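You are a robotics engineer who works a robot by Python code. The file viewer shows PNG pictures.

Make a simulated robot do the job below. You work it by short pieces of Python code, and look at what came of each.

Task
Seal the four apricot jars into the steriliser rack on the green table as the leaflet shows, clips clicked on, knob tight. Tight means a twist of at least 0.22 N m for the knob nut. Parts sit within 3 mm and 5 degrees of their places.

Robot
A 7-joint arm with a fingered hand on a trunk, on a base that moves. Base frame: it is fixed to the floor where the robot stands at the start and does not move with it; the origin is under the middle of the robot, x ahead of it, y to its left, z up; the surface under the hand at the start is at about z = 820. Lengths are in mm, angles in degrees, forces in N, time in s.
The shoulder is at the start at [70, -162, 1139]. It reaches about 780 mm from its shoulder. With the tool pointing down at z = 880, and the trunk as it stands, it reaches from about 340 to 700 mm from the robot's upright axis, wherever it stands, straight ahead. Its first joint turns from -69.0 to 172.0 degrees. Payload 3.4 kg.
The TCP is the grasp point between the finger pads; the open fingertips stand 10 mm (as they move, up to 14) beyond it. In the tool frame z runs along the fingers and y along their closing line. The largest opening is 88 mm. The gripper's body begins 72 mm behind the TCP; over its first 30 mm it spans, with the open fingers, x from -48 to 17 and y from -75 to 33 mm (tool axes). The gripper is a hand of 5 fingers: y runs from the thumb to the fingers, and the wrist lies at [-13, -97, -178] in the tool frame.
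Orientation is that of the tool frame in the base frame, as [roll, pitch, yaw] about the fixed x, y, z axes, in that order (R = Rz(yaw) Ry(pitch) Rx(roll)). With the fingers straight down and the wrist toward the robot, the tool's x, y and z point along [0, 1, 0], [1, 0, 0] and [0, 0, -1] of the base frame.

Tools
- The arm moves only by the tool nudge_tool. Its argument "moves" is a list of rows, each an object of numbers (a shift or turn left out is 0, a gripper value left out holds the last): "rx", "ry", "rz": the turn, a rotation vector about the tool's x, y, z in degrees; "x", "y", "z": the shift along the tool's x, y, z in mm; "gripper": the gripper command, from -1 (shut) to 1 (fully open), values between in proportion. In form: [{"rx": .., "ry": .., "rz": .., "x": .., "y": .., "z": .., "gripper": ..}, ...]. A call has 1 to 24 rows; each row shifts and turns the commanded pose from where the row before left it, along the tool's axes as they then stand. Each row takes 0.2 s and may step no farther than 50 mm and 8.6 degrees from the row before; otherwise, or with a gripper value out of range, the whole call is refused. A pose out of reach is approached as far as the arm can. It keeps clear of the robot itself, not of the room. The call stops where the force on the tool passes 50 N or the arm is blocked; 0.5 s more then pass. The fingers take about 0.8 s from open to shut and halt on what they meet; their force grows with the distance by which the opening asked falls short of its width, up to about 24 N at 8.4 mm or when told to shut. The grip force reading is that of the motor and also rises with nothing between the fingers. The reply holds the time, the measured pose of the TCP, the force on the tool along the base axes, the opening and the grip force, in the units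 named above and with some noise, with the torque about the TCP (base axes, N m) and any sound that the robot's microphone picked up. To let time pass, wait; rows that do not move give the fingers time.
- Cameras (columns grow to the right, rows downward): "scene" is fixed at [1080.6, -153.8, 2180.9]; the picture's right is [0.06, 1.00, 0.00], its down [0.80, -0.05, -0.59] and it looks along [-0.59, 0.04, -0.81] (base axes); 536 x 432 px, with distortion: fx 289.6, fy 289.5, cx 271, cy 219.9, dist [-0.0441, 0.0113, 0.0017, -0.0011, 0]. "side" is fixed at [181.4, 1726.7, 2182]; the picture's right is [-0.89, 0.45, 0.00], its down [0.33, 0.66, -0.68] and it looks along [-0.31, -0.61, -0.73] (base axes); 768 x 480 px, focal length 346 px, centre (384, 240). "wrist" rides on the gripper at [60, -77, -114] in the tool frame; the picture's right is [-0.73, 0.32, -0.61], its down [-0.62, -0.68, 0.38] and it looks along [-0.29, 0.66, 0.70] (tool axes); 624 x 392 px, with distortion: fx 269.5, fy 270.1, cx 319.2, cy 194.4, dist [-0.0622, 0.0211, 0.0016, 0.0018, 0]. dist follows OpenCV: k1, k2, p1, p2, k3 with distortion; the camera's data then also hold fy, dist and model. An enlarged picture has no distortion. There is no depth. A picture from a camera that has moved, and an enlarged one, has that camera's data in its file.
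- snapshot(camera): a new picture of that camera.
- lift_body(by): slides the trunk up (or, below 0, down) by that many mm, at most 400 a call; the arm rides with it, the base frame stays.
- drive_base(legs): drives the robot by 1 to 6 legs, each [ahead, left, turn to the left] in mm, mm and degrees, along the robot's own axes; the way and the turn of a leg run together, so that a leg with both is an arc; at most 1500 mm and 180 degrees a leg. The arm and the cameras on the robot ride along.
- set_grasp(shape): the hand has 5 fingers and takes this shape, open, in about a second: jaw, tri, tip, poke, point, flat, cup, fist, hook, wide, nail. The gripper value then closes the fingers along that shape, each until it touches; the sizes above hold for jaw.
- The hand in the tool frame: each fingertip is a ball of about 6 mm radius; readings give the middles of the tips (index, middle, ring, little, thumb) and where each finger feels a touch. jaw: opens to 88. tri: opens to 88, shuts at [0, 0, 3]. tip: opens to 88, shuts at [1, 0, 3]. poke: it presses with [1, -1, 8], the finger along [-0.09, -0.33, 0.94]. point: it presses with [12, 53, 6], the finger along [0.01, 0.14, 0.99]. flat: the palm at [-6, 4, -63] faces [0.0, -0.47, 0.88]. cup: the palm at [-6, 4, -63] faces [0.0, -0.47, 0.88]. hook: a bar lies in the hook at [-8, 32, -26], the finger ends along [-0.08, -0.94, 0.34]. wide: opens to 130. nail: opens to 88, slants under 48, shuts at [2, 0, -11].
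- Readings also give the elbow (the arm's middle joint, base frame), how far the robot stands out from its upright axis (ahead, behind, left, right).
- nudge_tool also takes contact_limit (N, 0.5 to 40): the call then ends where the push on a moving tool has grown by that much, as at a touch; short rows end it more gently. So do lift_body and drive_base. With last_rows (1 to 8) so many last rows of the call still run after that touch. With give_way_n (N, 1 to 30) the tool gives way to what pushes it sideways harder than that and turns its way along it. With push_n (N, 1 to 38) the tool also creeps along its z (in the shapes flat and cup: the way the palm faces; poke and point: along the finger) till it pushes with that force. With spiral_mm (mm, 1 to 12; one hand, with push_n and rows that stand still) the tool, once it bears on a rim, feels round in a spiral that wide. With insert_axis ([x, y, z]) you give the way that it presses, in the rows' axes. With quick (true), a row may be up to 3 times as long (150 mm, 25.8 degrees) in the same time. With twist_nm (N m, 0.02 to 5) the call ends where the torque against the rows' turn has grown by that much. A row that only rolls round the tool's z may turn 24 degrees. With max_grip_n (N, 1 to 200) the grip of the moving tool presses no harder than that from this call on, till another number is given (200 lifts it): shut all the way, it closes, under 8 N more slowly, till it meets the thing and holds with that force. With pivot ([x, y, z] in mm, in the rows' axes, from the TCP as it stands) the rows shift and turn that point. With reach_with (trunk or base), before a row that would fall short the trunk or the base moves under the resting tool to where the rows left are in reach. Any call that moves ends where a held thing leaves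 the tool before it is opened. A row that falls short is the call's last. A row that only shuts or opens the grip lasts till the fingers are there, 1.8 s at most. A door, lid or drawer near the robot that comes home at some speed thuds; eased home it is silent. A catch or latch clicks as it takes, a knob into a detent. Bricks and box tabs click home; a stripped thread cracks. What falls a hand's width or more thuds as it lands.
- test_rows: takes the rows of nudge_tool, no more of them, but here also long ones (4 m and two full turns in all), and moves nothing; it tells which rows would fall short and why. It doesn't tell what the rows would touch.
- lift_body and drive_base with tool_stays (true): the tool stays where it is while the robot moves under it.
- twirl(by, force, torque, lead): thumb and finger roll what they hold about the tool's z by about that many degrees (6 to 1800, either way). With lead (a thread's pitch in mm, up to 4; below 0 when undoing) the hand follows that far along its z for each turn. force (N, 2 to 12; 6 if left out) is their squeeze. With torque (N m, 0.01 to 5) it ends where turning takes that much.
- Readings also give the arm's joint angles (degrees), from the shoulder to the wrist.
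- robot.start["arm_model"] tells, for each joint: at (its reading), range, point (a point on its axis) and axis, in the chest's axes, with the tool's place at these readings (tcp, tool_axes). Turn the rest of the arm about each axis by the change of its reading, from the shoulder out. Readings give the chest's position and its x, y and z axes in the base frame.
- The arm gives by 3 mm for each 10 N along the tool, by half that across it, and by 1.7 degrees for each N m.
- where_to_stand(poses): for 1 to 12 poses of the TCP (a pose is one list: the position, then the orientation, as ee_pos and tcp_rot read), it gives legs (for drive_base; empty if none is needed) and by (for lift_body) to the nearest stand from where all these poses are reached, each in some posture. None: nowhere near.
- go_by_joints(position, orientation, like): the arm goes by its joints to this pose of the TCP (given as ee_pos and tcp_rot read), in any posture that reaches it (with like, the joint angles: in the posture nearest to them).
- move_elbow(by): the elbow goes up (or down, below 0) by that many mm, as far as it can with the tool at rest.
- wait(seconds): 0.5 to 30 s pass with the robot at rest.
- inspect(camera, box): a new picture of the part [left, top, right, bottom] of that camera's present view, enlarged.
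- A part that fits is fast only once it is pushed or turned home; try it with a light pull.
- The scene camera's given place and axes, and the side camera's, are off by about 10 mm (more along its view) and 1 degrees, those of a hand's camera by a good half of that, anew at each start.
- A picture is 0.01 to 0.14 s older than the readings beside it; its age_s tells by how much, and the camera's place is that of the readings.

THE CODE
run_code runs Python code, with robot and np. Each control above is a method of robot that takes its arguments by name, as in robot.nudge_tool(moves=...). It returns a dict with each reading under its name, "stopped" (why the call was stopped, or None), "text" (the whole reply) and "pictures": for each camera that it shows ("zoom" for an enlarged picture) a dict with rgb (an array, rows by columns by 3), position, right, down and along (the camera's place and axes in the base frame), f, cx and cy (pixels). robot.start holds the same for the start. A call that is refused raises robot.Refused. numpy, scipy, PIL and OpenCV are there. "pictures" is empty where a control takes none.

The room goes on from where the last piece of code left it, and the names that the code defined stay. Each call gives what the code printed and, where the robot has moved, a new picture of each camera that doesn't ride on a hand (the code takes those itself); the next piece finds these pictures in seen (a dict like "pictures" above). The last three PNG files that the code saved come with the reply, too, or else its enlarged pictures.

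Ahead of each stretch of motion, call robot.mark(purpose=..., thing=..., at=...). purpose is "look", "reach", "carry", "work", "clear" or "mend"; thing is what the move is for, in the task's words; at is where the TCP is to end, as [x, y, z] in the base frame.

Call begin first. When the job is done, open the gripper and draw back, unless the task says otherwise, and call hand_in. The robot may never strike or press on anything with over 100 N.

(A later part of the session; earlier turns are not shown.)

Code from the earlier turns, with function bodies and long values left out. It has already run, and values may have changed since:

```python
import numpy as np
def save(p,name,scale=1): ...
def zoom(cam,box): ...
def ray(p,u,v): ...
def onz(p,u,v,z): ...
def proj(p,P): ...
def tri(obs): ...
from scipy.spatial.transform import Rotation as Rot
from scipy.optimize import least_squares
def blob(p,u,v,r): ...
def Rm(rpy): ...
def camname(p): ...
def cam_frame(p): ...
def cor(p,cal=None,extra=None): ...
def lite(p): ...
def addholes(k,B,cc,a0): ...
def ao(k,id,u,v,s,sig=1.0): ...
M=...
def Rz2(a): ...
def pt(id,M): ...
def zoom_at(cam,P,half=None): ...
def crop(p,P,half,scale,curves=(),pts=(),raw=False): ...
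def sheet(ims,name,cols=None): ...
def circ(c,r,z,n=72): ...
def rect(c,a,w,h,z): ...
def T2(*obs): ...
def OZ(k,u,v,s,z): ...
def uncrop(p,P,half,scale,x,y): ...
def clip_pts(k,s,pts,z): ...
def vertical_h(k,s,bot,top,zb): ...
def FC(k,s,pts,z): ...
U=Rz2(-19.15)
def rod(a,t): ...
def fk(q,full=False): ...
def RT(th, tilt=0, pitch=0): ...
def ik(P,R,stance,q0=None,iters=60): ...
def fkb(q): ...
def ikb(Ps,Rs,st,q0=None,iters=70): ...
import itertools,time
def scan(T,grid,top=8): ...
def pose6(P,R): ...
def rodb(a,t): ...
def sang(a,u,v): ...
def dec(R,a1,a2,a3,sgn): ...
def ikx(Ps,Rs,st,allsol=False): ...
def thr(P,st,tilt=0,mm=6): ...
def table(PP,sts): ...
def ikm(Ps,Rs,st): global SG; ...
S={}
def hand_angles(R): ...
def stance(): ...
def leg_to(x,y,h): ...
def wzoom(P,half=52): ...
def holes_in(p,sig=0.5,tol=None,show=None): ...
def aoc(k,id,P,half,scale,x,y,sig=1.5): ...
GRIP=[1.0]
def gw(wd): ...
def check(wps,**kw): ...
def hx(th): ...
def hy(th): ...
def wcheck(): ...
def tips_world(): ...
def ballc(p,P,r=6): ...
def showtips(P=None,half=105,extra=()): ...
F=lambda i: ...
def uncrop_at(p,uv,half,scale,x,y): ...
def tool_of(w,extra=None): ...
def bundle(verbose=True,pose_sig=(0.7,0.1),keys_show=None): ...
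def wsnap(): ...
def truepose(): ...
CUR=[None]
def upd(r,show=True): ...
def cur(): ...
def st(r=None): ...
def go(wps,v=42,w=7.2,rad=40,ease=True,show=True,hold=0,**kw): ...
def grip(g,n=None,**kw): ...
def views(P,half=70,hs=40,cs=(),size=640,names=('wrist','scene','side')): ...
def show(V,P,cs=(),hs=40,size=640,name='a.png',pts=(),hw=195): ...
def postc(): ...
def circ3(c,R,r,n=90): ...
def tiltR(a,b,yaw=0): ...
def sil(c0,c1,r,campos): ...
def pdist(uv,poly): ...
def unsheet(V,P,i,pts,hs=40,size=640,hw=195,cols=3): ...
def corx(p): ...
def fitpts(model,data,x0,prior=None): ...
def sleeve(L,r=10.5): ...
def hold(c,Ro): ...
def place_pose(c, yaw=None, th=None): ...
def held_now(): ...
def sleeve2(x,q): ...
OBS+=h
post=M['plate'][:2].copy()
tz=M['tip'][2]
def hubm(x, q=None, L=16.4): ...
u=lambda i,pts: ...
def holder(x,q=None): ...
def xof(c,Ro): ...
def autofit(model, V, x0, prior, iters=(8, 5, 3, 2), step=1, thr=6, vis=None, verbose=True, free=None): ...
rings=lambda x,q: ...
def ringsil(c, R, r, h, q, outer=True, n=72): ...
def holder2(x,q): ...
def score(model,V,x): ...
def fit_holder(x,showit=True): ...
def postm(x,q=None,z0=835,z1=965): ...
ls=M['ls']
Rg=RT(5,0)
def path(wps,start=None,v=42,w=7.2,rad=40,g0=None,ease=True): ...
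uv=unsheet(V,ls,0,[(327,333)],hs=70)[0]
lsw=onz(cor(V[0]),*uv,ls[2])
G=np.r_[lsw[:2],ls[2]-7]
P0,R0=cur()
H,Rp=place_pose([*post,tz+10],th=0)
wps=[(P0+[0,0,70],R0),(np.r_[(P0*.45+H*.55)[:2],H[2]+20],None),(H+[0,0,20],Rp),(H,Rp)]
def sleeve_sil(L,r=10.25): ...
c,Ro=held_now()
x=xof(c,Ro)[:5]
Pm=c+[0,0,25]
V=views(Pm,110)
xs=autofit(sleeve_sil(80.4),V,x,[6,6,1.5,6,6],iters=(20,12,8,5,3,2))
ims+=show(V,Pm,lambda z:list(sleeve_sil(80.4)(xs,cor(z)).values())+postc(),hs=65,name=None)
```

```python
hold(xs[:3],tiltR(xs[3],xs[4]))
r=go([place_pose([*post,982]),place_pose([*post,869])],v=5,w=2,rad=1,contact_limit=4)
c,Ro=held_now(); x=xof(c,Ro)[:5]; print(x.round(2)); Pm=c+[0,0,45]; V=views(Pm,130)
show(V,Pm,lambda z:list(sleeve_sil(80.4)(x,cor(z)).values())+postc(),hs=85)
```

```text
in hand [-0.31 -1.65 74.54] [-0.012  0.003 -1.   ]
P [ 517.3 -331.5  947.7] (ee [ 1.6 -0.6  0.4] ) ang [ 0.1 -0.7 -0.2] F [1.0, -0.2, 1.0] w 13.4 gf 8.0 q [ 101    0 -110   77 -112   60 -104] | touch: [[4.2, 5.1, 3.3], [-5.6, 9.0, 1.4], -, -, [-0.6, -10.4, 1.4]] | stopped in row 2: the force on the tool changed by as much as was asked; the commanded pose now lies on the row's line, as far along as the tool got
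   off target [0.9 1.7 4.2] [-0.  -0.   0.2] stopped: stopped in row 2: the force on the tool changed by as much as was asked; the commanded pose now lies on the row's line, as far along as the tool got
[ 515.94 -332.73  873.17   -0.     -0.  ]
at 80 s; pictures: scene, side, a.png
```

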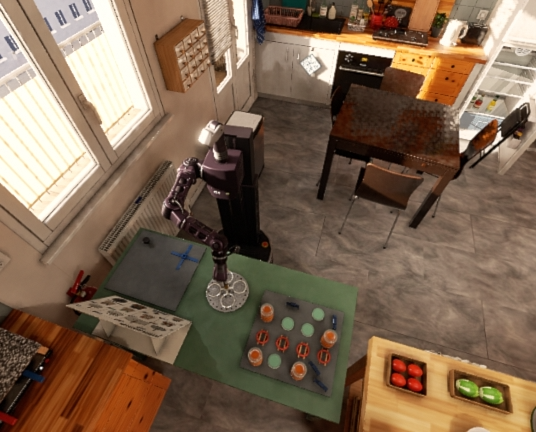

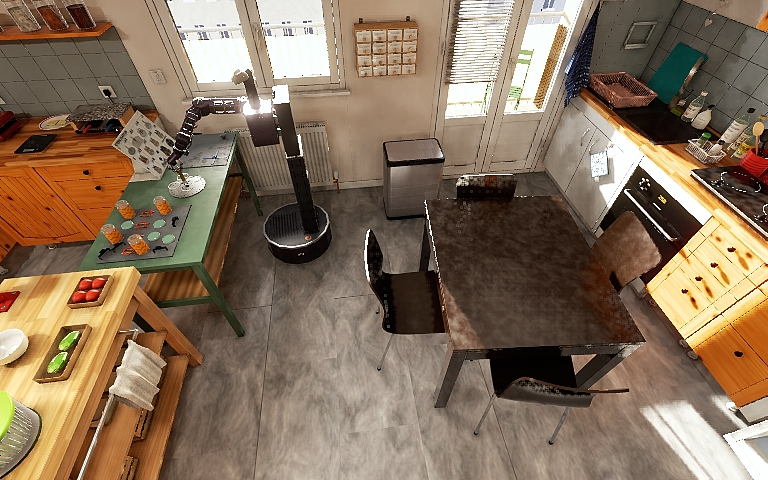

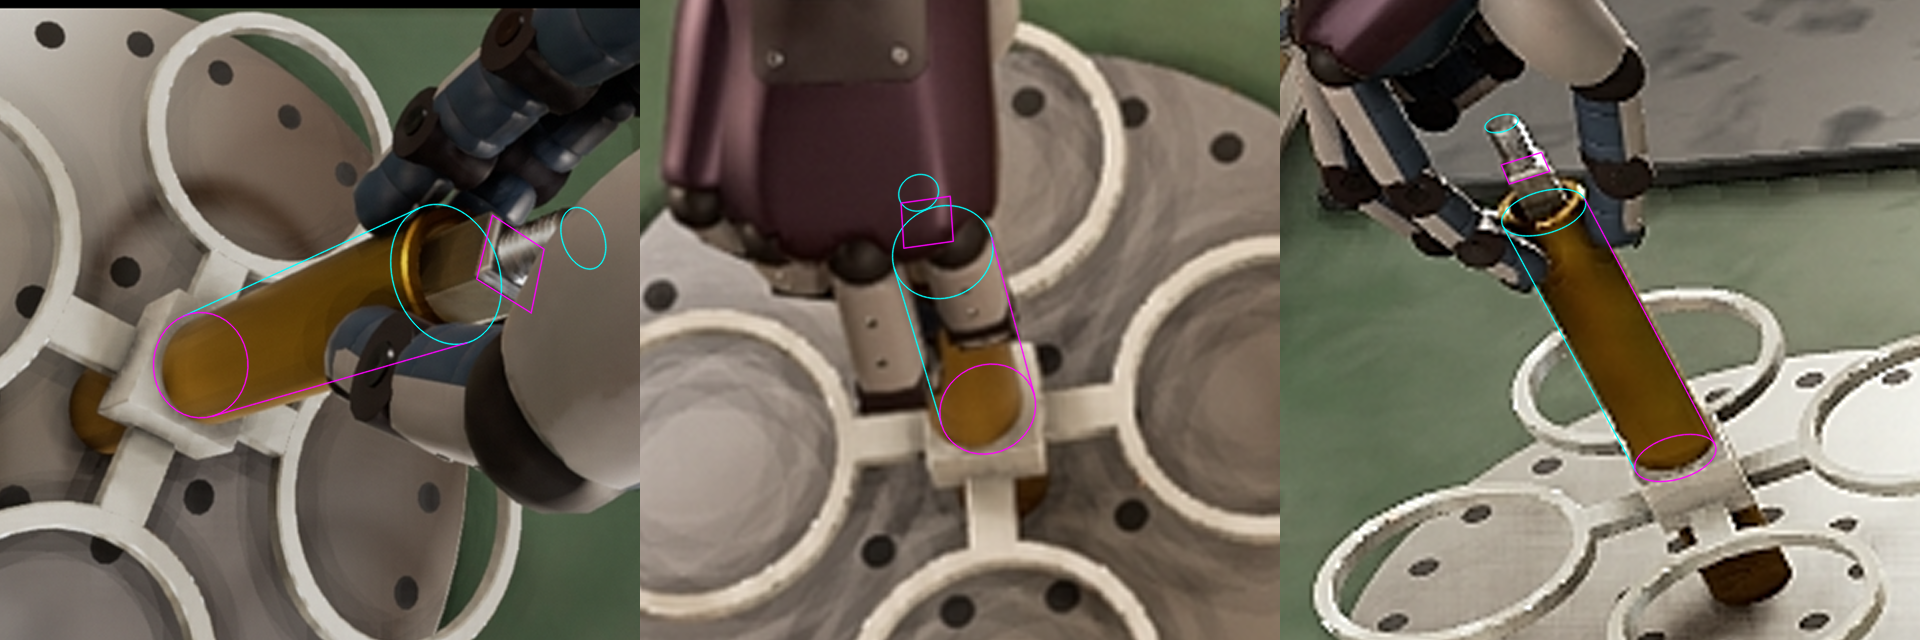

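```python
ZT=829.0
jars=[OZ('sc_R',u_,v_,2.5,ZT+94.8) for u_,v_ in[(417,232),(308,651),(717,787),(1005,484)]]
seals=[OZ('sc_R',u_,v_,2.5,ZT+9.3) for u_,v_ in[(376,487),(561,547),(748,608),(941,671)]]
lids=[OZ('sc_R',u_,v_,2.5,ZT+9) for u_,v_ in[(609,364),(790,420),(887,277),(486,709)]]
clips=[OZ('sc_R',u_,v_,2.5,ZT+32) for u_,v_ in[(657,181),(1044,342),(859,771),(921,933)]]
cdir=[]
for a,b in[((596,178),(712,208)),((1040,289),(1040,415)),((815,717),(903,835)),((860,884),(975,982))]:
    d=OZ('sc_R',*b,2.5,ZT+20)-OZ('sc_R',*a,2.5,ZT+20); cdir.append(np.degrees(np.arctan2(d[1],d[0])))
print(np.array(jars),np.array(seals),np.array(lids),np.array(clips),np.round(cdir),sep='\n')
SL={n:np.r_[post+62*np.array([np.cos(np.radians(6.9+90*i)),np.sin(np.radians(6.9+90*i))])] for i,n in enumerate(['far','left','near','right'])}
items=[('j%d'%i,[*p[:2],918],np.arange(-70,21,15)) for i,p in enumerate(jars)]+[('s%d'%i,[*p[:2],840],[-109,-90,-76,37,50]) for i,p in enumerate(seals)]+[('l3',[*lids[3][:2],839],np.arange(-70,21,15)),('l2',[*lids[2][:2],839],np.arange(-70,21,15))]
items+=[('c%d'%i,[*p[:2],857],[(cdir[i]+k*90+130)%360-130 for k in range(4)]) for i,p in enumerate(clips)]
items+=[('far',[*SL['far'],930],[-80,-55,-30]),('left',[*SL['left'],930],[-8,5,-130]),('near',[*SL['near'],930],[-100,-70,-40]),('near+',[*SL['near'],1020],[-100,-70,-40]),('right',[*SL['right'],930],[-45,-20,-120])]
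def scan2(items,grid,top=10,ignore=()):
    out=[]
    for g in grid:
        Ps=[P for n,P,ths in items for t in ths]; Rs=[RT(t) for n,P,ths in items for t in ths]
        m=ikm(Ps,Rs,(*(U@g[:2]),g[2],g[3]))[2]; k=0; row=[]
        for n,P,ths in items:
            mm=m[k:k+len(ths)]; row.append((mm.max(),ths[mm.argmax()])); k+=len(ths)
        out.append((min(r[0] for r,it in zip(row,items) if it[0] not in ignore),g,row))
    out.sort(key=lambda a:-a[0])
    for s,g,row in out[:top]: print(g,' '.join('%s:%d@%d'%(it[0],r[0],r[1]) for it,r in zip(items,row)))
grid=list(itertools.product([92],[40,100,160,220,280],[0,10,20,30,40],[1080,1139,1200]))
scan2(items,grid,6); print(); scan2(items,grid,6,('c3',)); print(); scan2(items,grid,6,('c3','c2','s3'))
```

```text
[[ 647.2 -142.7  923.8]
 [ 833.6 -197.3  923.8]
 [ 895.   -20.6  923.8]
 [ 775.   125.   923.8]]
[[ 743.7 -166.2  838.3]
 [ 775.   -77.1  838.3]
 [ 806.    10.9  838.3]
 [ 837.3   99.4  838.3]]
[[ 688.8  -47.2  838. ]
 [ 719.6   41.2  838. ]
 [ 650.3   99.5  838. ]
 [ 845.2 -116.9  838. ]]
[[603.7 -17.1 861. ]
 [693.  169.3 861. ]
 [881.7  51.5 861. ]
 [947.   70.4 861. ]]
[ 73. -10.  34.  49.]
(92, 280, 40, 1080) j0:12@-70 j1:30@-40 j2:35@-25 j3:30@20 s0:30@-76 s1:27@-76 s2:21@-76 s3:13@-76 l3:42@-25 l2:10@-70 c0:15@72 c1:6@-9 c2:19@-55 c3:17@-41 far:14@-80 left:13@-130 near:11@-100 near+:3@-100 right:27@-120
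(92, 280, 40, 1139) j0:18@-70 j1:29@-40 j2:40@-25 j3:31@20 s0:36@-76 s1:31@-76 s2:16@-76 s3:3@-76 l3:42@-40 l2:14@-70 c0:24@72 c1:10@-9 c2:10@-55 c3:12@-41 far:21@-80 left:20@-130 near:18@-100 near+:7@-100 right:29@-120
(92, 280, 30, 1139) j0:23@-70 j1:30@-40 j2:31@-10 j3:34@20 s0:31@-76 s1:15@-76 s2:3@-76 s3:5@-76 l3:40@-25 l2:11@-55 c0:30@72 c1:14@-9 c2:13@-55 c3:2@-41 far:19@-80 left:18@-130 near:17@-100 near+:5@-100 right:28@-120
(92, 280, 40, 1200) j0:26@-70 j1:23@-40 j2:35@-10 j3:34@20 s0:39@-76 s1:19@-76 s2:9@-76 s3:9@-76 l3:29@-40 l2:6@-40 c0:33@72 c1:8@-9 c2:19@-55 c3:2@-41 far:29@-80 left:28@-130 near:17@-100 near+:14@-100 right:25@-120
(92, 220, 40, 1139) j0:20@-70 j1:38@-40 j2:30@-10 j3:34@20 s0:33@-76 s1:23@-76 s2:6@-76 s3:3@-76 l3:46@-25 l2:13@-55 c0:27@72 c1:17@-9 c2:12@-55 c3:0@-41 far:17@-80 left:13@-130 near:15@-100 near+:3@-100 right:28@-120
(92, 280, 30, 1080) j0:18@-55 j1:31@-40 j2:28@-10 j3:33@20 s0:29@-76 s1:23@-76 s2:14@-76 s3:0@-76 l3:41@-25 l2:10@-70 c0:19@72 c1:11@-9 c2:8@-55 c3:7@-41 far:14@-80 left:11@-130 near:9@-100 near+:0@-100 right:23@-120

(92, 280, 20, 1200) j0:35@5 j1:21@-40 j2:24@-25 j3:38@20 s0:17@-76 s1:13@-76 s2:10@-76 s3:9@-76 l3:22@-25 l2:14@20 c0:36@72 c1:13@-9 c2:10@-55 c3:-20@-41 far:34@-80 left:25@-130 near:24@-100 near+:13@-100 right:35@-120
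(92, 280, 40, 1200) j0:26@-70 j1:23@-40 j2:35@-10 j3:34@20 s0:39@-76 s1:19@-76 s2:9@-76 s3:9@-76 l3:29@-40 l2:6@-40 c0:33@72 c1:8@-9 c2:19@-55 c3:2@-41 far:29@-80 left:28@-130 near:17@-100 near+:14@-100 right:25@-120
(92, 280, 20, 1139) j0:28@-10 j1:26@-40 j2:29@-10 j3:31@20 s0:10@-76 s1:7@-76 s2:5@-76 s3:6@-76 l3:34@-25 l2:14@20 c0:14@162 c1:9@-9 c2:14@-55 c3:-10@-41 far:27@-80 left:19@-130 near:15@-100 near+:8@-100 right:28@-120
(92, 220, 30, 1200) j0:30@5 j1:31@-40 j2:28@-10 j3:35@20 s0:14@-76 s1:11@-76 s2:10@-76 s3:8@-76 l3:30@-25 l2:10@20 c0:5@162 c1:11@-9 c2:9@-55 c3:-21@-41 far:27@-80 left:25@-130 near:22@-100 near+:7@-100 right:32@-120
(92, 280, 10, 1139) j0:29@-10 j1:18@-40 j2:17@-10 j3:34@20 s0:10@-76 s1:9@-76 s2:8@-76 s3:5@-76 l3:24@-25 l2:18@20 c0:8@-17 c1:14@-9 c2:5@-55 c3:-26@-41 far:34@-55 left:17@-130 near:22@-100 near+:14@-40 right:28@-45
(92, 280, 30, 1200) j0:28@-70 j1:24@-40 j2:32@-10 j3:36@20 s0:18@-76 s1:12@-76 s2:10@-76 s3:9@-76 l3:27@-40 l2:4@5 c0:40@72 c1:10@-9 c2:18@-55 c3:-7@-41 far:28@-80 left:26@-130 near:26@-100 near+:13@-100 right:35@-120

(92, 280, 20, 1200) j0:35@5 j1:21@-40 j2:24@-25 j3:38@20 s0:17@-76 s1:13@-76 s2:10@-76 s3:9@-76 l3:22@-25 l2:14@20 c0:36@72 c1:13@-9 c2:10@-55 c3:-20@-41 far:34@-80 left:25@-130 near:24@-100 near+:13@-100 right:35@-120
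(92, 280, 10, 1200) j0:37@5 j1:13@-40 j2:11@-10 j3:38@20 s0:16@-76 s1:13@-76 s2:12@-76 s3:-3@-76 l3:13@-25 l2:14@20 c0:9@72 c1:15@-9 c2:-4@-55 c3:-35@-41 far:39@-55 left:22@-130 near:29@-100 near+:20@-100 right:36@-45
(92, 280, 10, 1139) j0:29@-10 j1:18@-40 j2:17@-10 j3:34@20 s0:10@-76 s1:9@-76 s2:8@-76 s3:5@-76 l3:24@-25 l2:18@20 c0:8@-17 c1:14@-9 c2:5@-55 c3:-26@-41 far:34@-55 left:17@-130 near:22@-100 near+:14@-40 right:28@-45
(92, 280, 40, 1139) j0:18@-70 j1:29@-40 j2:40@-25 j3:31@20 s0:36@-76 s1:31@-76 s2:16@-76 s3:3@-76 l3:42@-40 l2:14@-70 c0:24@72 c1:10@-9 c2:10@-55 c3:12@-41 far:21@-80 left:20@-130 near:18@-100 near+:7@-100 right:29@-120
(92, 220, 10, 1139) j0:29@5 j1:22@-25 j2:9@-10 j3:32@20 s0:9@-76 s1:8@-76 s2:7@-76 s3:-13@-76 l3:23@-25 l2:20@20 c0:9@-17 c1:15@-9 c2:-12@-55 c3:-43@-41 far:35@-30 left:19@-8 near:21@-70 near+:14@-70 right:30@-45
(92, 220, 20, 1200) j0:30@5 j1:26@-25 j2:18@-10 j3:35@20 s0:13@-76 s1:11@-76 s2:9@-76 s3:-6@-76 l3:22@-25 l2:10@20 c0:6@162 c1:13@-9 c2:-4@-55 c3:-35@-41 far:31@-55 left:23@-130 near:24@-100 near+:13@-100 right:31@-120
at 80 s; pictures: none, as the robot has not moved
```

```python
P,R=cur()
robot.mark(purpose='clear',thing='long spacer sleeve',at=[*post.round(0),1020])
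grip(gw(44),200)
go([(P+[0,0,48],R),(P+[8,14,70],RT(-32),gw(80))],v=30,rad=15)
Pm=cur()[0]+[0,0,30]; V=views(Pm,130); T=tips_world()
show(V,Pm,lambda z:[ballc(z,t) for t in T],hs=70); print(S['fingertips'])
```

```text
P [ 516.4 -332.4  947.6] (ee [ 1.7 -0.4 -1.1] ) ang [-0.  -0.7 -0.3] F [0.1, -0.6, 0.6] w 43.8 gf 0.1 q [ 101    0 -110   77 -112   60 -104] | mean force: [-0.16, -0.03, 0.41]
   tips [[7.7, 27.3, 4.2], [-8.0, 28.3, 3.0], [-0.5, -28.6, 1.9]]
P [ 526.2 -316.2 1018. ] (ee [ 2.7  0.4 -0.3] ) ang [-32.   -0.    0.1] F [-0.6, -0.2, 0.1] w 80.5 gf 0.0 q [ 108  -14 -108   58 -101   81  -88] | 
   off target [0.9 1.4 0.3] [ 0.   0.1 -0. ] stopped: None
[[7.1, 46.2, 3.6], [-7.0, 45.9, 4.4], [-20.1, -6.8, -46.9], [-31.3, -6.6, -51.4], [0.0, -47.0, 1.5]]
at 84 s; pictures: scene, side, a.png
```

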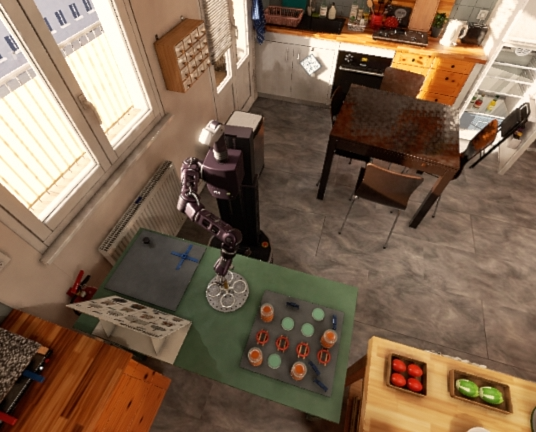

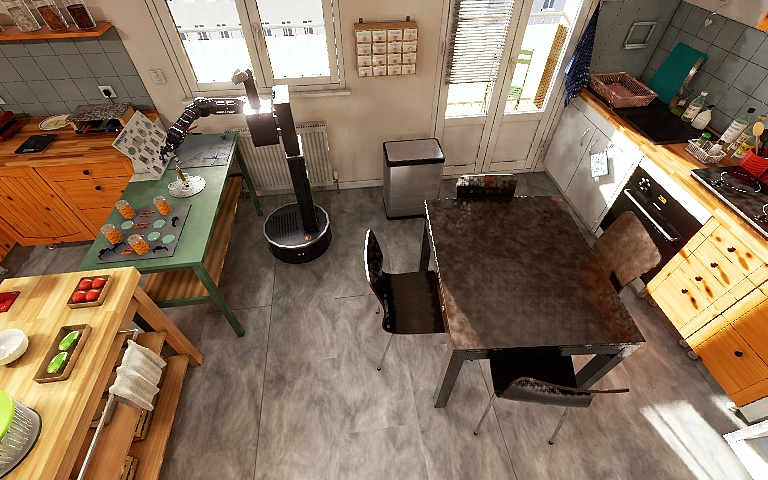

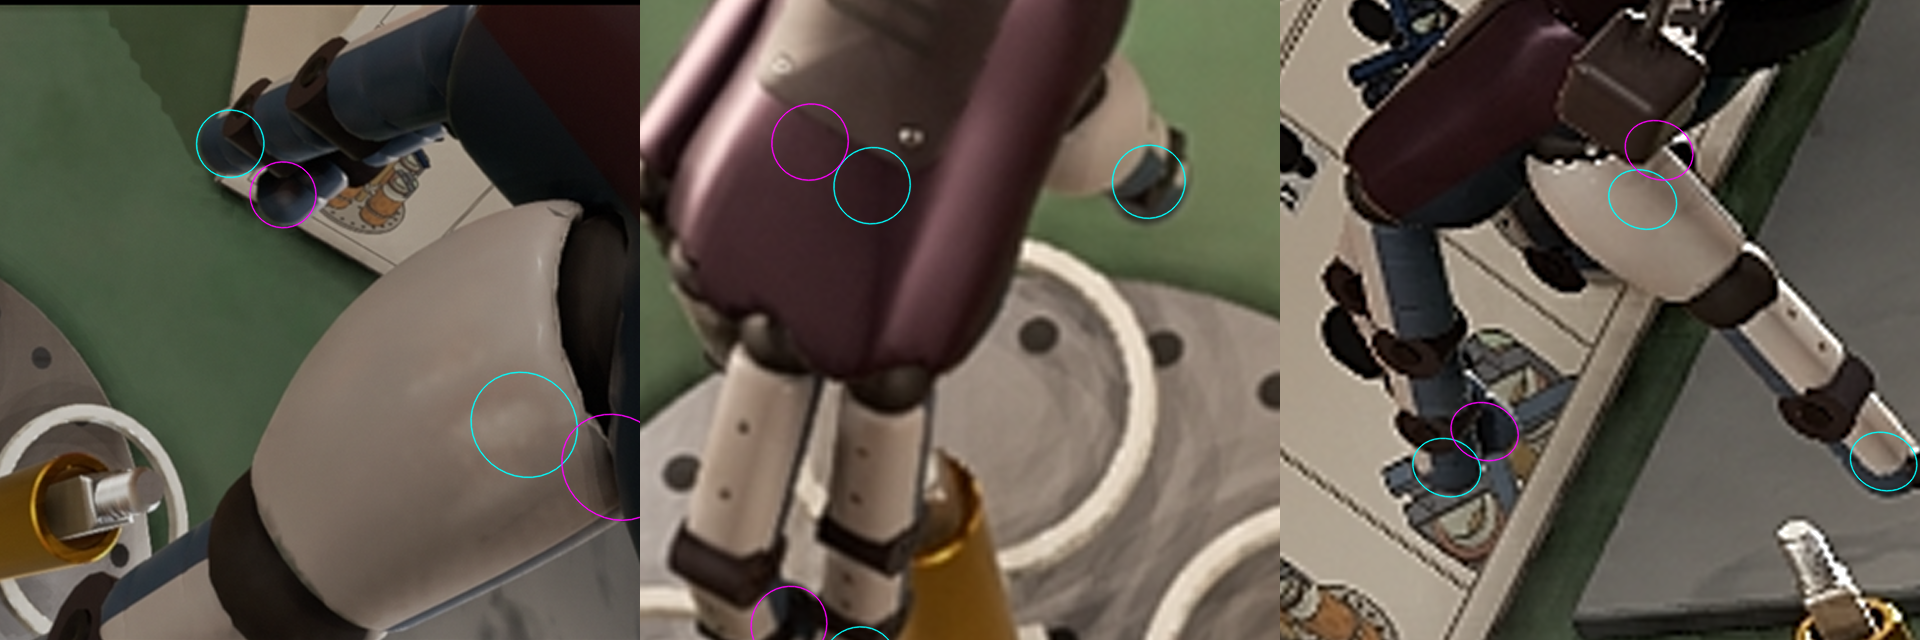

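```python
P,R=cur(); q=cor(V[2])
for x_,y_ in[(1560,270),(1578,291)]:
    d=R.T@ray(q,*unsheet(V,Pm,2,[(x_,y_)],hs=70)[0]); o=R.T@(q['position']-P); print('PIP',(o+d*(-21-o[0])/d[0]).round(1))
b1=U@[62,-125]; b2=U@[92,280]; print(b1,b2)
x0,y0,h0=S['robot x, y, heading']; print('hand after leg 1',P[:2]+b1-[x0,y0])
Pn=np.r_[P[:2]+b1-[x0,y0],P[2]]
for f in np.linspace(0,1,6):
    s_=(*(b1*(1-f)+b2*f),-13+33*f,1139); q_,_,m_=ikm([Pn],[R],s_); print(round(f,1),m_.round(0),q_.round(0))
```

```text
PIP [-21.   21.1 -27.5]
PIP [-21.   19.6 -22.4]
[  17.56380633 -138.42150377] [178.76086746 234.32573966]
hand after leg 1 [ 609.07006867 -118.27916077]
0.0 [6.] [[ 114.  -17. -119.   57.  -88.   73.  -88.]]
0.2 [16.] [[ 126.    3. -131.   88.  -88.   65.  -75.]]
0.4 [12.] [[ 131.   26. -135.  109.  -99.   67.  -70.]]
0.6 [5.] [[ 139.   53. -140.  123. -108.   76.  -75.]]
0.8 [13.] [[  -1.  131.  -13.  131. -109.   53.  -79.]]
1.0 [14.] [[  34.  132.  -52.  130. -110.   48.  -98.]]
at 84 s; pictures: none, as the robot has not moved
```

```python
robot.mark(purpose='reach',thing='apricot jar',at=[647,-143,906])
upd(robot.drive_base(legs=[leg_to(*b1,-13)]))
upd(robot.lift_body(by=50,tool_stays=True))
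b2=U@[90,275]
r=upd(robot.drive_base(legs=[leg_to(*b2,17)],tool_stays=True)); print(r['text'])
print(U.T@S['robot x, y, heading'][:2])
```

```text
P [ 610.2 -116.5 1016.5] (ee [-0.2  0.2  1.2] ) ang [-32.1  -0.1   0.1] F [-0.4, -0.9, -0.6] w 80.5 gf 0.1 q [ 108  -14 -108   58 -101   81  -88] | 
P [ 608.8 -117.6 1017.4] (ee [ 1.3  0.2 -1.5] ) ang [-32.1  -0.1   0.1] F [-0.3, 0.2, -1.1] w 80.5 gf 0.1 q [ 103  -14 -111   59 -104   78  -84] | 
P [ 609.4 -114.2 1016.4] (ee [ 1.  -0.3  0.6] ) ang [-31.8  -0.2   0. ] F [0.0, 0.0, -0.3] w 80.5 gf 0.1 q [ 126   58 -133  131 -120   82  -68] | cut short: leg 1
t: 93.5
ee_pos: [610.4, -114.5, 1017.0]
tcp_rot: [179.9, 0.3, 58.2]
force: [0.0, 0.0, -0.3]
ft_torque: [-0.02, -0.01, 0.02]
gripper_width: 80.5
grasp_force: 0.1
shape: tri
fingertips: [[7.1, 46.2, 3.6], [-7.0, 45.9, 4.4], [-20.1, -6.8, -46.9], [-31.3, -6.6, -51.4], [0.0, -47.0, 1.5]]
joint angles: [125.5, 57.5, -132.7, 130.7, -119.7, 81.5, -67.6]
elbow: [414.1, -296.3, 1285.4]
trunk travel left (down, up): [-679.0, 261.0]
robot x, y, heading: [142.1, 88.3, 5.9]
stands out: [495.0, 261.0, 261.0, 486.0]
chest position: [141.8, 86.0, 1193.1]
chest axes: [[0.9942, 0.1078, -0.0004], [-0.1078, 0.9942, 0.0021], [0.0007, -0.0021, 1.0]]
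cut short: leg 1
[105.2704687 130.0285677]
at 94 s; pictures: scene, side
```

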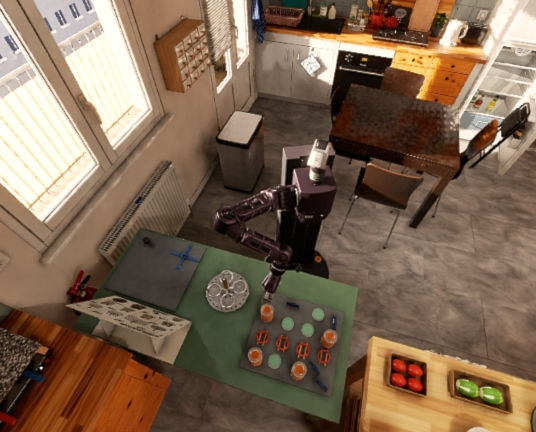

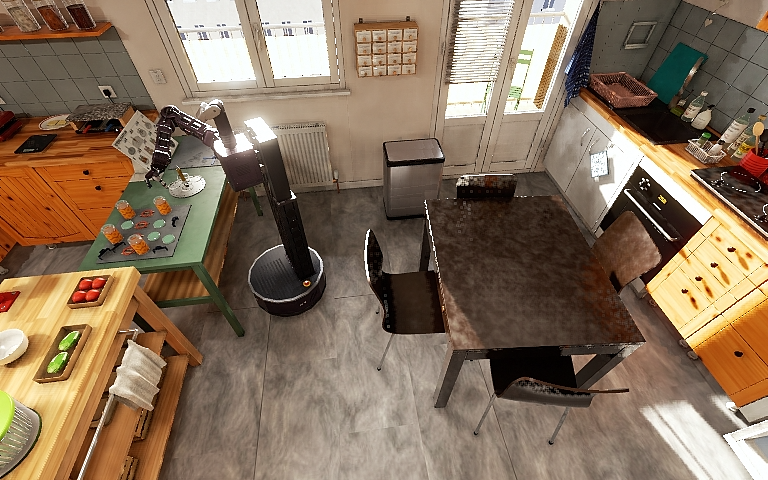

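```python
PB=[('j%d'%i,[*p[:2],906]) for i,p in enumerate(jars)]+[('s%d'%i,p) for i,p in enumerate(seals)]+[('l%d'%i,p) for i,p in enumerate(lids)]+[('c%d'%i,p) for i,p in enumerate(clips)]+[(n,[*p,906]) for n,p in SL.items()]+[(n+'+',[*p,1050]) for n,p in SL.items()]
table(PB,[(105,130,5.9,1193),(100,130,22,1193),(95,275,17,1193),(95,220,15,1193),(95,220,25,1193)])
```

```text
(105, 130, 5.9, 1193)  (100, 130, 22, 1193)   (95, 275, 17, 1193)    (95, 220, 15, 1193)    (95, 220, 25, 1193)   
j0       -50..30 120..120       -115..30 85..120       -150..10 65..100       -125..20 75..100       -170..15 70..115      
j1       -50..0                 -75..0                 -70..-15               -70..-10               -80..-10              
j2       -                      -20..5                 -55..5                 -35..5                 -55..5                
j3       -50..40                -55..45                -60..40                -65..40                -50..40               
s0       -90..15                -90..20                -110..0                -105..5                -110..5               
s1       -75..25                -85..25                -100..10               -95..15                -100..-100 -90..15    
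s2       -45..25                -70..30                -90..20                -85..25                -85..25               
s3       -                      -35..30                -75..25                -55..25                -70..30               
l0       -80..-80 -70..40 115..115 -60..40 115..120       -65..30 100..115       -70..35 105..120       -50..35 105..120      
l1       -70..45                -65..50 120..120       -65..35 110..120       -70..40 115..120       -60..40 115..120      
l2       -60..65                -45..-40 -30..65       -20..-15 10..55        -30..60                -15..-5 15..60        
l3       -                      -55..10                -65..-5                -60..0                 -70..0                
c0       -30..60                -10..-5 5..55 95..95   -50..-35 5..40 75..120 -20..-20 -5..50 85..100 -50..-30 15..50 80..120
c1       -55..55                -55..60                -35..55                -60..-60 -50..60       -35..60               
c2       -                      -5..5                  -55..15                -35..15                -55..15               
c3       -                      -                      -                      -                      -                     
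far      -130..5 65..80         -175..0 60..90         -155..-25              -155..-15 55..60       -170..-20 55..55      
left     -180..20 65..120       -180..15 55..120       -180..-15 40..75       -180..-5 45..105       -180..-10 40..95      
near     -180..5 50..120        -180..-5 45..120       -180..-30 35..45       -180..-20 35..70       -180..-25 35..65      
right    -160..-10 55..80       -180..-15 50..70       -155..-40              -160..-30              -170..-30             
far+     -110..0 75..75         -150..-5 70..70        -155..-30              -150..-20              -160..-20             
left+    -105..-65 -25..5 75..105 -145..-80 -25..0 70..100 -180..-25 55..55       -165..-15 60..75       -180..-65 55..65      
near+    -140..-10 60..85       -180..-75 55..75       -180..-40              -180..-25 50..50       -180..-110 45..45     
right+   -140..-15              -170..-20              -155..-40              -160..-30              -160..-35
at 94 s; pictures: none, as the robot has not moved
```

```python
Pm=np.r_[post,870]; V=[zoom_at('scene',Pm),zoom_at('side',Pm),wzoom(Pm,200)]
h=holes_in(V[0])
def holder3(x,q):
    R=tiltR(x[3],x[4],x[5]); t=np.array(x[:3]); d={}
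    for i in range(4):
        c=t-11*R[:,2]+x[6]*(np.cos(i*np.pi/2)*R[:,0]+np.sin(i*np.pi/2)*R[:,1]); d['o%d'%i]=ringsil(c,R,x[7],x[9],q); d['i%d'%i]=ringsil(c,R,x[8],x[9],q,False)
    return d
xh=autofit(holder3,V,[*post,874.1,0,0,6.9,62,35,31,4.5],[2,2,2,2,2,3,2,2,2,2],iters=(8,5,3,2))
ims=show(V,Pm,lambda z:list(holder3(xh,cor(z)).values()),hs=140,name=None,hw=220)
def jarm(x,q):
    R=tiltR(x[3],x[4]) if len(x)>3 else np.eye(3); b=np.array(x[:3]); up=R[:,2]; s=sil(b+6*up,b+72*up,JR,q['position'])
    d=q['position']-b; a0=np.arctan2(d@R[:,1],d@R[:,0]); t=a0+np.radians(np.linspace(-65,65,50))[:,None]; arc=lambda r,h,t:b+h*up+r*(np.cos(t)*R[:,0]+np.sin(t)*R[:,1])
    return {'s0':np.linspace(s[0][0],s[0][-1],50),'s1':np.linspace(s[1][0],s[1][-1],50),'lab0':arc(JR,JH[0],t),'lab1':arc(JR,JH[1],t),'fl':arc(JR,JH[2],t+np.pi)}
JR=29.0; JH=[4,76,95]
Pj=np.r_[jars[0][:2],ZT]; Vj=views(Pj+[0,0,50],110)
ims+=show(Vj,Pj+[0,0,50],lambda z:list(jarm(Pj,cor(z)).values()),hs=70,name=None); sheet(ims,'a.png',3)
```

```text
holes 24 median offset px [-0.  0.] f 1727.8
autofit [ 514.68 -334.31  874.46   -0.08    0.05    6.09   62.05   34.24   30.35    4.41] n [551, 460, 261] inl 0.71
at 94 s; pictures: a.png
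```

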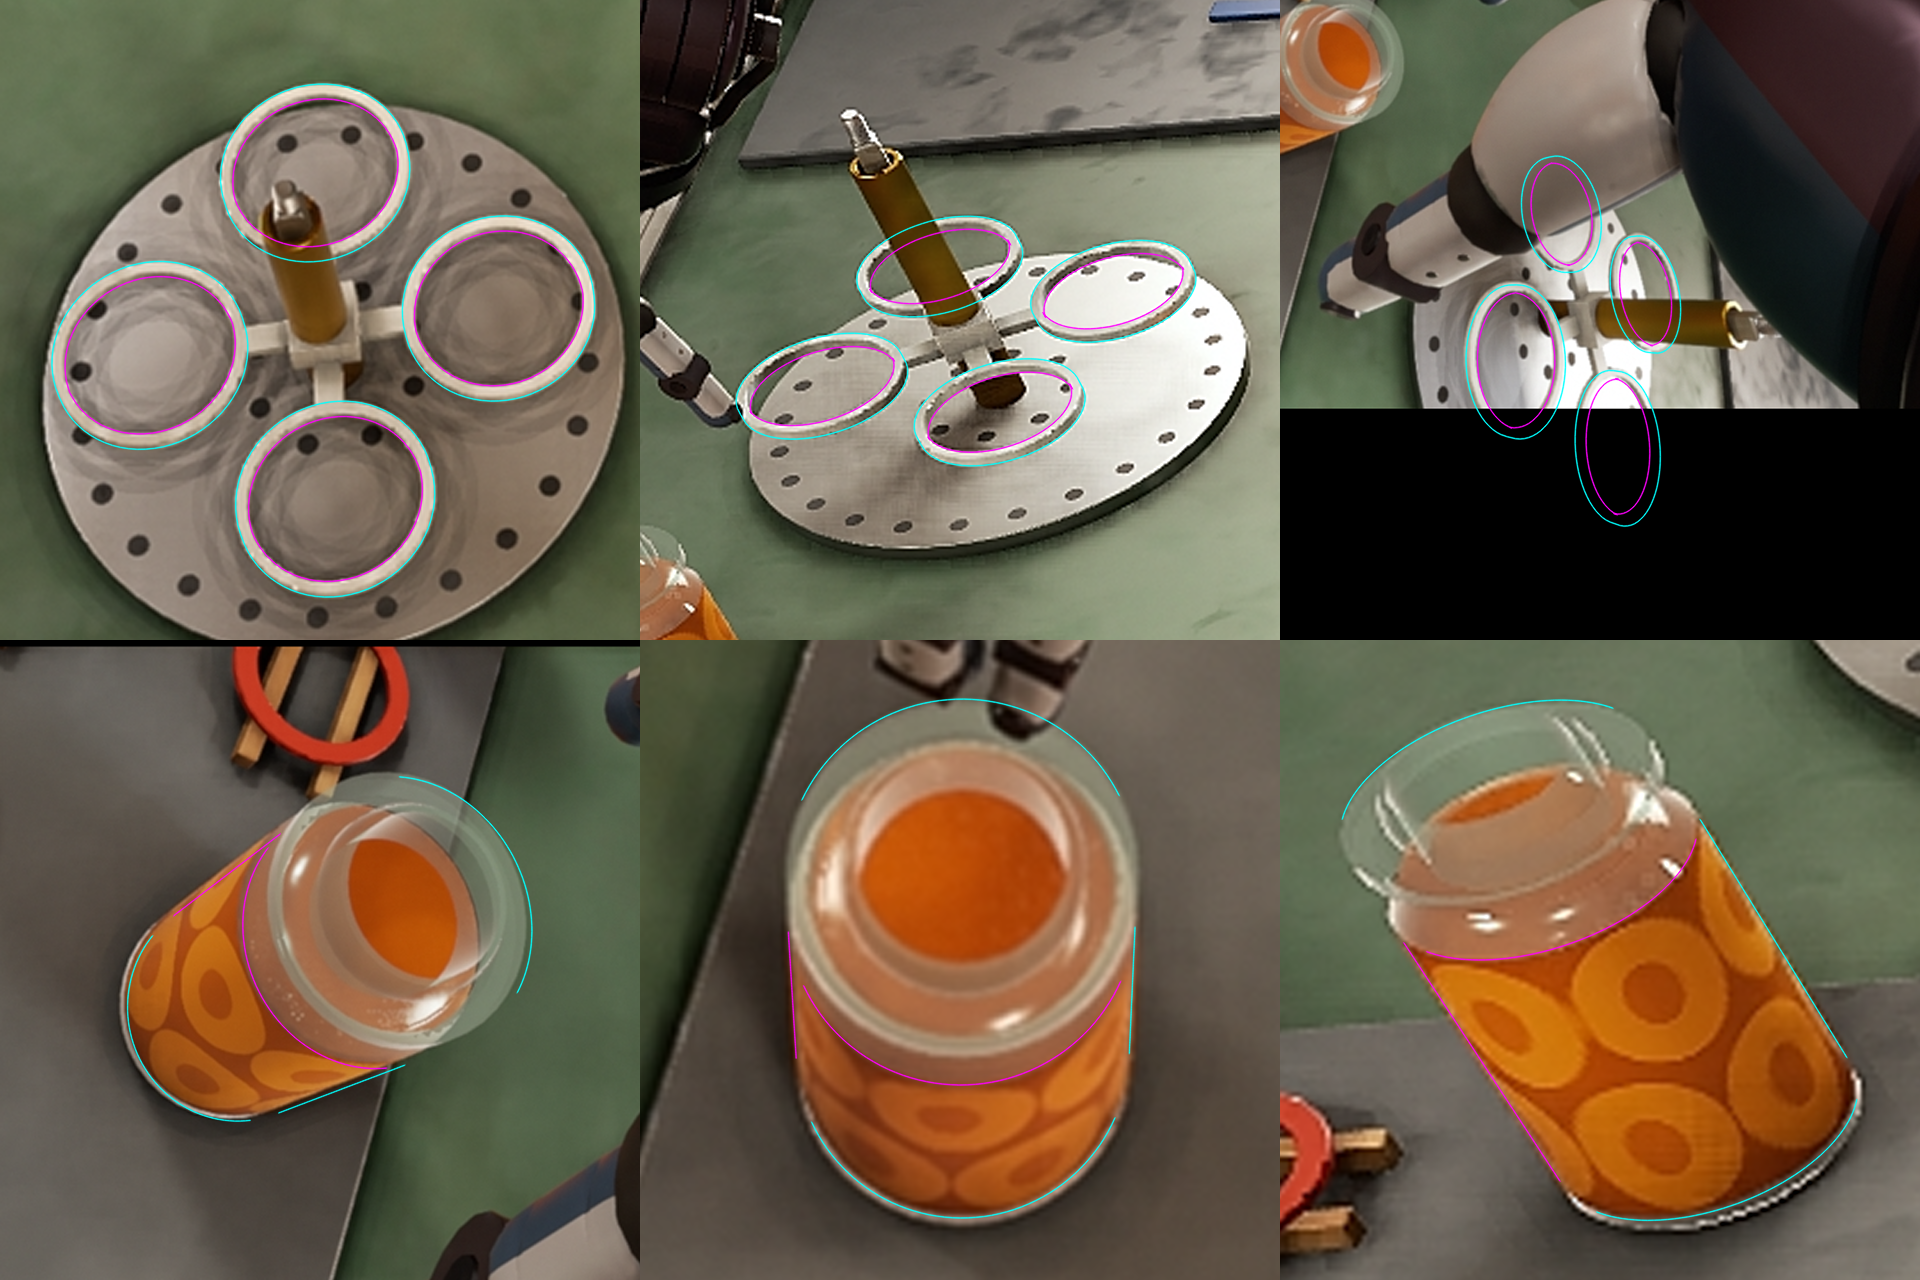

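```python
SL={n:xh[:2]*.5+post*.5+62.05*np.array([np.cos(np.radians(6.3+90*i)),np.sin(np.radians(6.3+90*i))]) for i,n in enumerate(['far','left','near','right'])}
def reg(p,apply=False):
    h=holes_in(p)
    if len(h)<4: return None
    P=np.array([pt(o[1],M) for o in h]); uv=np.array([o[2:4] for o in h])
    s=least_squares(lambda e:np.r_[((proj(cor(p,extra=e),P)-uv)/.4).ravel(),e[:3]/2,e[3:]/.07],np.zeros(6),loss='soft_l1')
    print('  reg',s.x.round(2),'rms',np.sqrt((s.fun[:-6]**2).mean()).round(2)); return s.x
z=zoom('wrist',[260,260,480,392]); e=reg(z)
def jar7(x,q):
    global JR,JH
    JR=x[3]; JH=[x[4],x[5],x[6]]; return jarm([x[0],x[1],ZT],q)
xj=autofit(jar7,Vj[1:],[*Pj[:2],0,29,4,76,95],[2,2,1,1,3,3,3],iters=(8,5,3,2)); JR=xj[3]; JH=list(xj[4:])
xw=autofit(lambda x,q:jarm(x,q),Vj[:1],[*xj[:2],ZT],[3,3,1],iters=(10,6,3,2))
show(Vj,Pj+[0,0,50],lambda z:list(jarm(xw if camname(z)=='wrist' else [*xj[:2],ZT],cor(z)).values()),hs=70)
```

```text
holes 8 median offset px [-1.8 -2.1] f 739.0
  reg [-0.87 -0.76  0.13 -0.02 -0.   -0.04] rms 0.4
autofit [ 647.32 -142.55   -0.     29.01    0.84   75.84   94.56] n [239, 245] inl 0.93
autofit [ 648.28 -141.64  828.87] n [241] inl 0.98
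at 94 s; pictures: a.png
```

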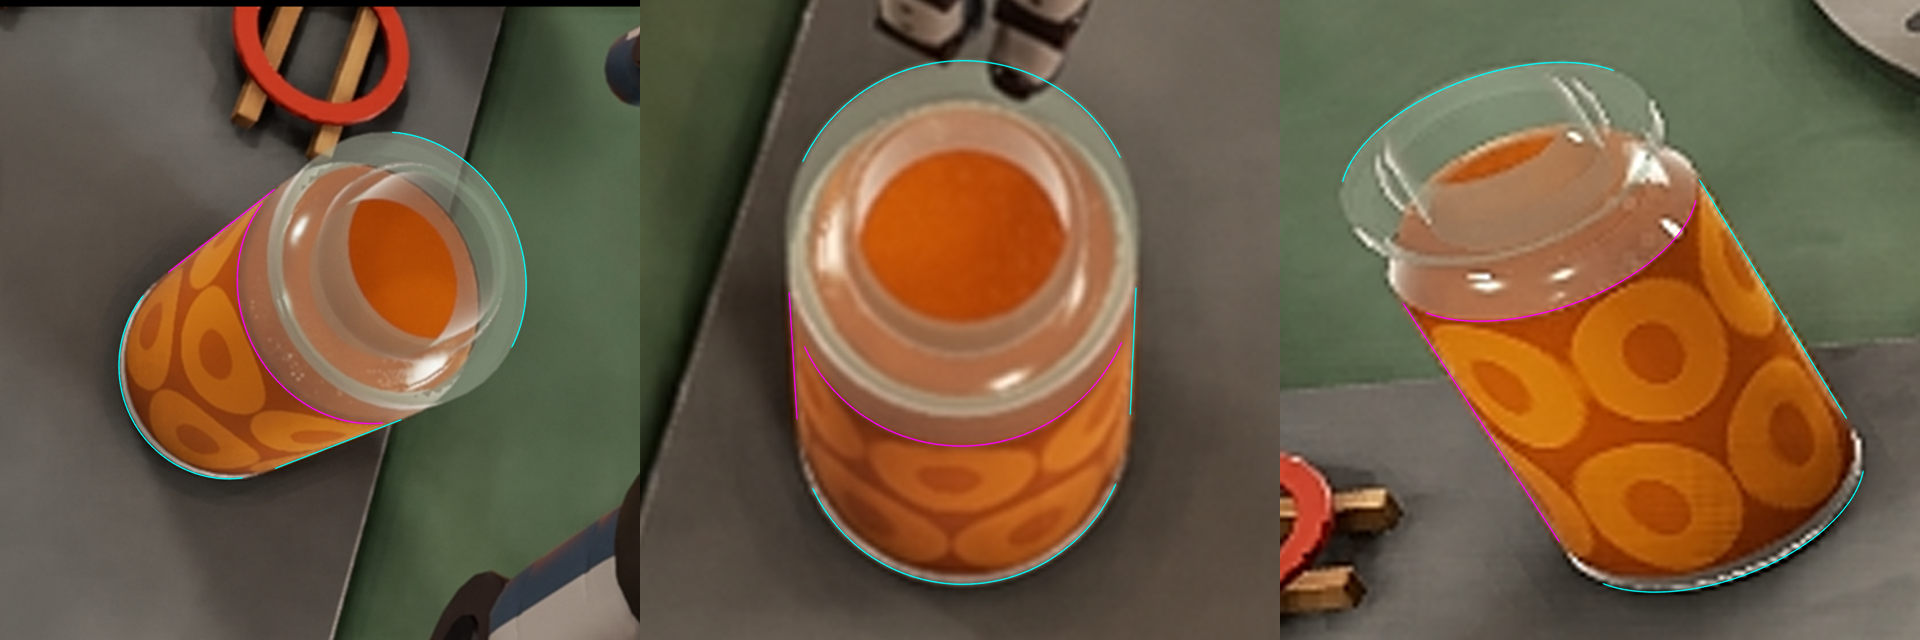

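```python
OFF=np.r_[-0.9,-0.85,0.1,0,0,0]
_cor0=cor; _tool0=tool_of
def cor(p,cal=None,extra=None):
    if extra is None and camname(p)=='wrist': extra=OFF
    return _cor0(p,cal,extra)
def tool_of(w,extra=None): return _tool0(w,OFF if extra is None else extra)
def corx(p): return cor(p)
def refresh(): CUR[0]=tool_of(wsnap())
refresh()
def fit_jar_fixed(j,z=ZT):
    Pc=np.r_[j[:2],z+50]; V=[zoom_at('scene',Pc),zoom_at('side',Pc)]
    return autofit(lambda x,q:jarm([x[0],x[1],z],q),V,j[:2],[3,3],iters=(10,6,3,2))
J=[np.array(xj[:2])]+[fit_jar_fixed(j) for j in jars[1:]]
def jar_wrist(j,z=ZT,half=150):
    Pc=np.r_[j[:2],z+50]; w=wzoom(Pc,half)
    return autofit(lambda x,q:jarm(x,q),[w],[*j[:2],z],[3,3,.7],iters=(12,8,4,2)),w
G=np.r_[J[0],ZT+77.5]; Rg=RT(-32)
robot.mark(purpose='reach',thing='apricot jar',at=G.round(0).tolist())
go([(G+[0,0,55],Rg,1.0),(G,Rg)],v=30,rad=25)
xw,w=jar_wrist(J[0]); d=cur()[1].T@(xw-cur()[0]); print('jar in tool',d.round(1),S['fingertips'])
V=[w]+views(G,names=('scene','side')); T=tips_world()
show(V,G-[0,0,20],lambda z:list(jarm(xw,cor(z)).values())+[ballc(z,t) for t in T[[0,1,4]]],hs=75)
```

```text
autofit [ 833.53 -197.45] n [237, 245] inl 0.86
autofit [895.72 -20.25] n [227, 234] inl 0.87
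autofit [773.58 125.12] n [242, 241] inl 0.94
P [ 647.5 -142.6  906.5] (ee [ 2.4  0.2 -0. ] ) ang [-31.8  -0.2  -0.1] F [0.0, 0.0, 0.0] w 86.0 gf 0.1 q [ 106   56 -134  116 -136   69  -65] | 
   off target [ 0.2 -0.   0. ] [-0.2  0.1  0.2] stopped: None
autofit [ 646.7  -142.76  829.3 ] n [191] inl 0.96
jar in tool [-0.3 -0.7 77.2] [[7.0, 48.2, 2.9], [-7.2, 49.9, 3.1], [-20.1, -6.8, -46.9], [-31.3, -6.6, -51.4], [-0.3, -51.0, 1.2]]
at 96 s; pictures: scene, side, a.png
```

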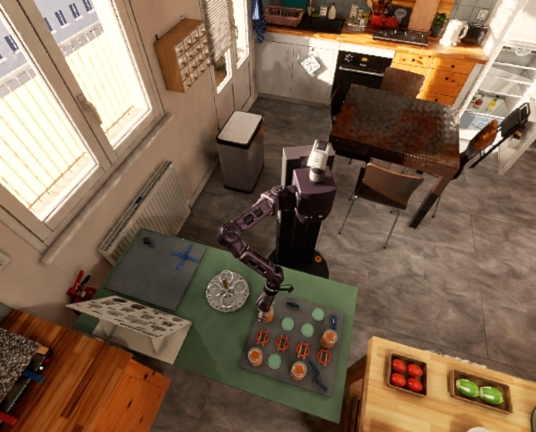

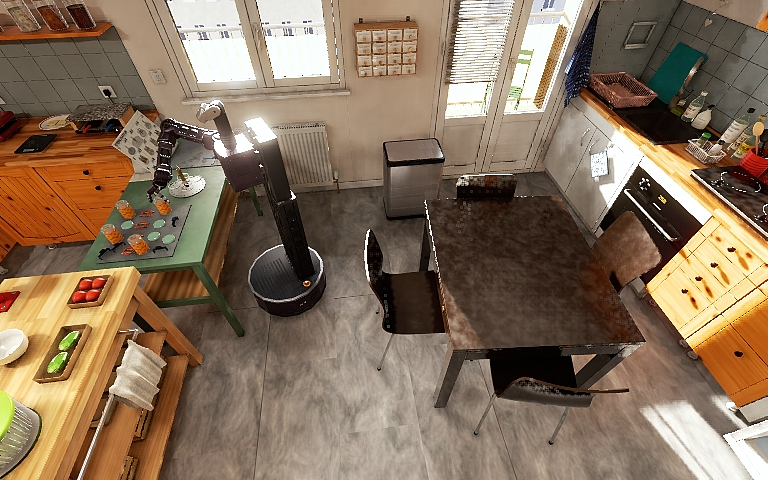

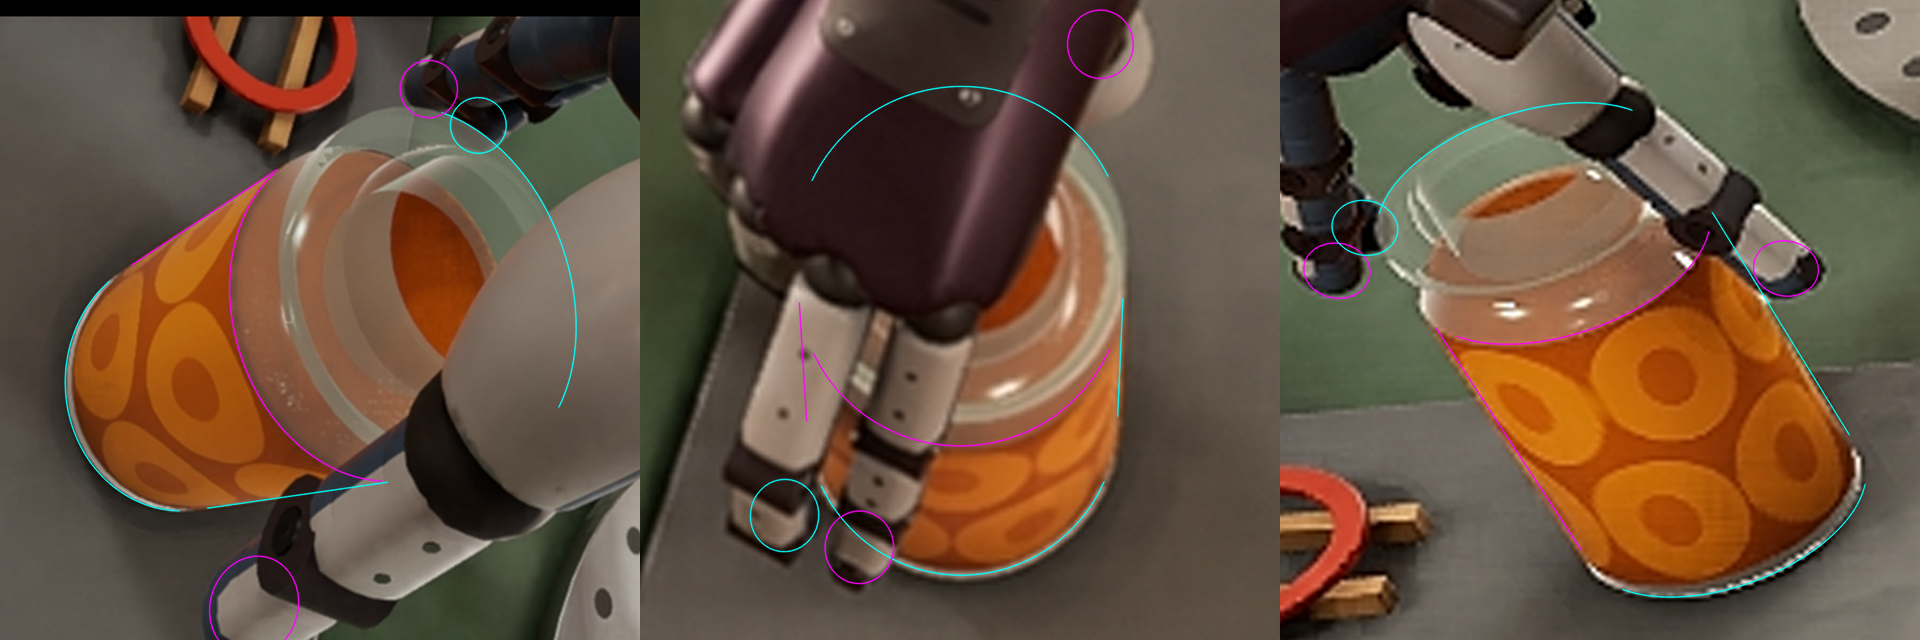

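```python
grip(-1,14)
def jar_held(x0,half=150):
    Pc=np.array(x0[:3])+[0,0,50]; w=wzoom(Pc,half)
    return autofit(jarm,[w],x0,[4,4,2,4,4],iters=(16,10,6,3,2)),w
xw,w=jar_held([*xw,0,0])
V=[w]+views(G,names=('scene','side')); T=tips_world()
show(V,G-[0,0,20],lambda z:list(jarm(xw,cor(z)).values())+[ballc(z,t) for t in T[[0,1,4]]],hs=75)
```

```text
P [ 647.8 -142.6  906.3] (ee [ 2.4  0.2 -0.1] ) ang [-31.8  -0.2  -0.1] F [0.9, 0.6, 0.4] w 50.6 gf 13.9 q [ 106   56 -134  116 -136   69  -65] | mean force: [0.47, -0.22, 0.16] | touch: [[5.9, 27.2, 2.9], [-6.3, 28.0, 3.0], -, -, [-0.3, -28.8, 3.0]]
   tips [[7.8, 30.1, 3.1], [-6.7, 32.3, 2.8], [-0.9, -32.3, 2.8]]
autofit [ 646.64 -142.88  829.65   -0.22   -0.13] n [178] inl 0.97
at 98 s; pictures: scene, side, a.png
```

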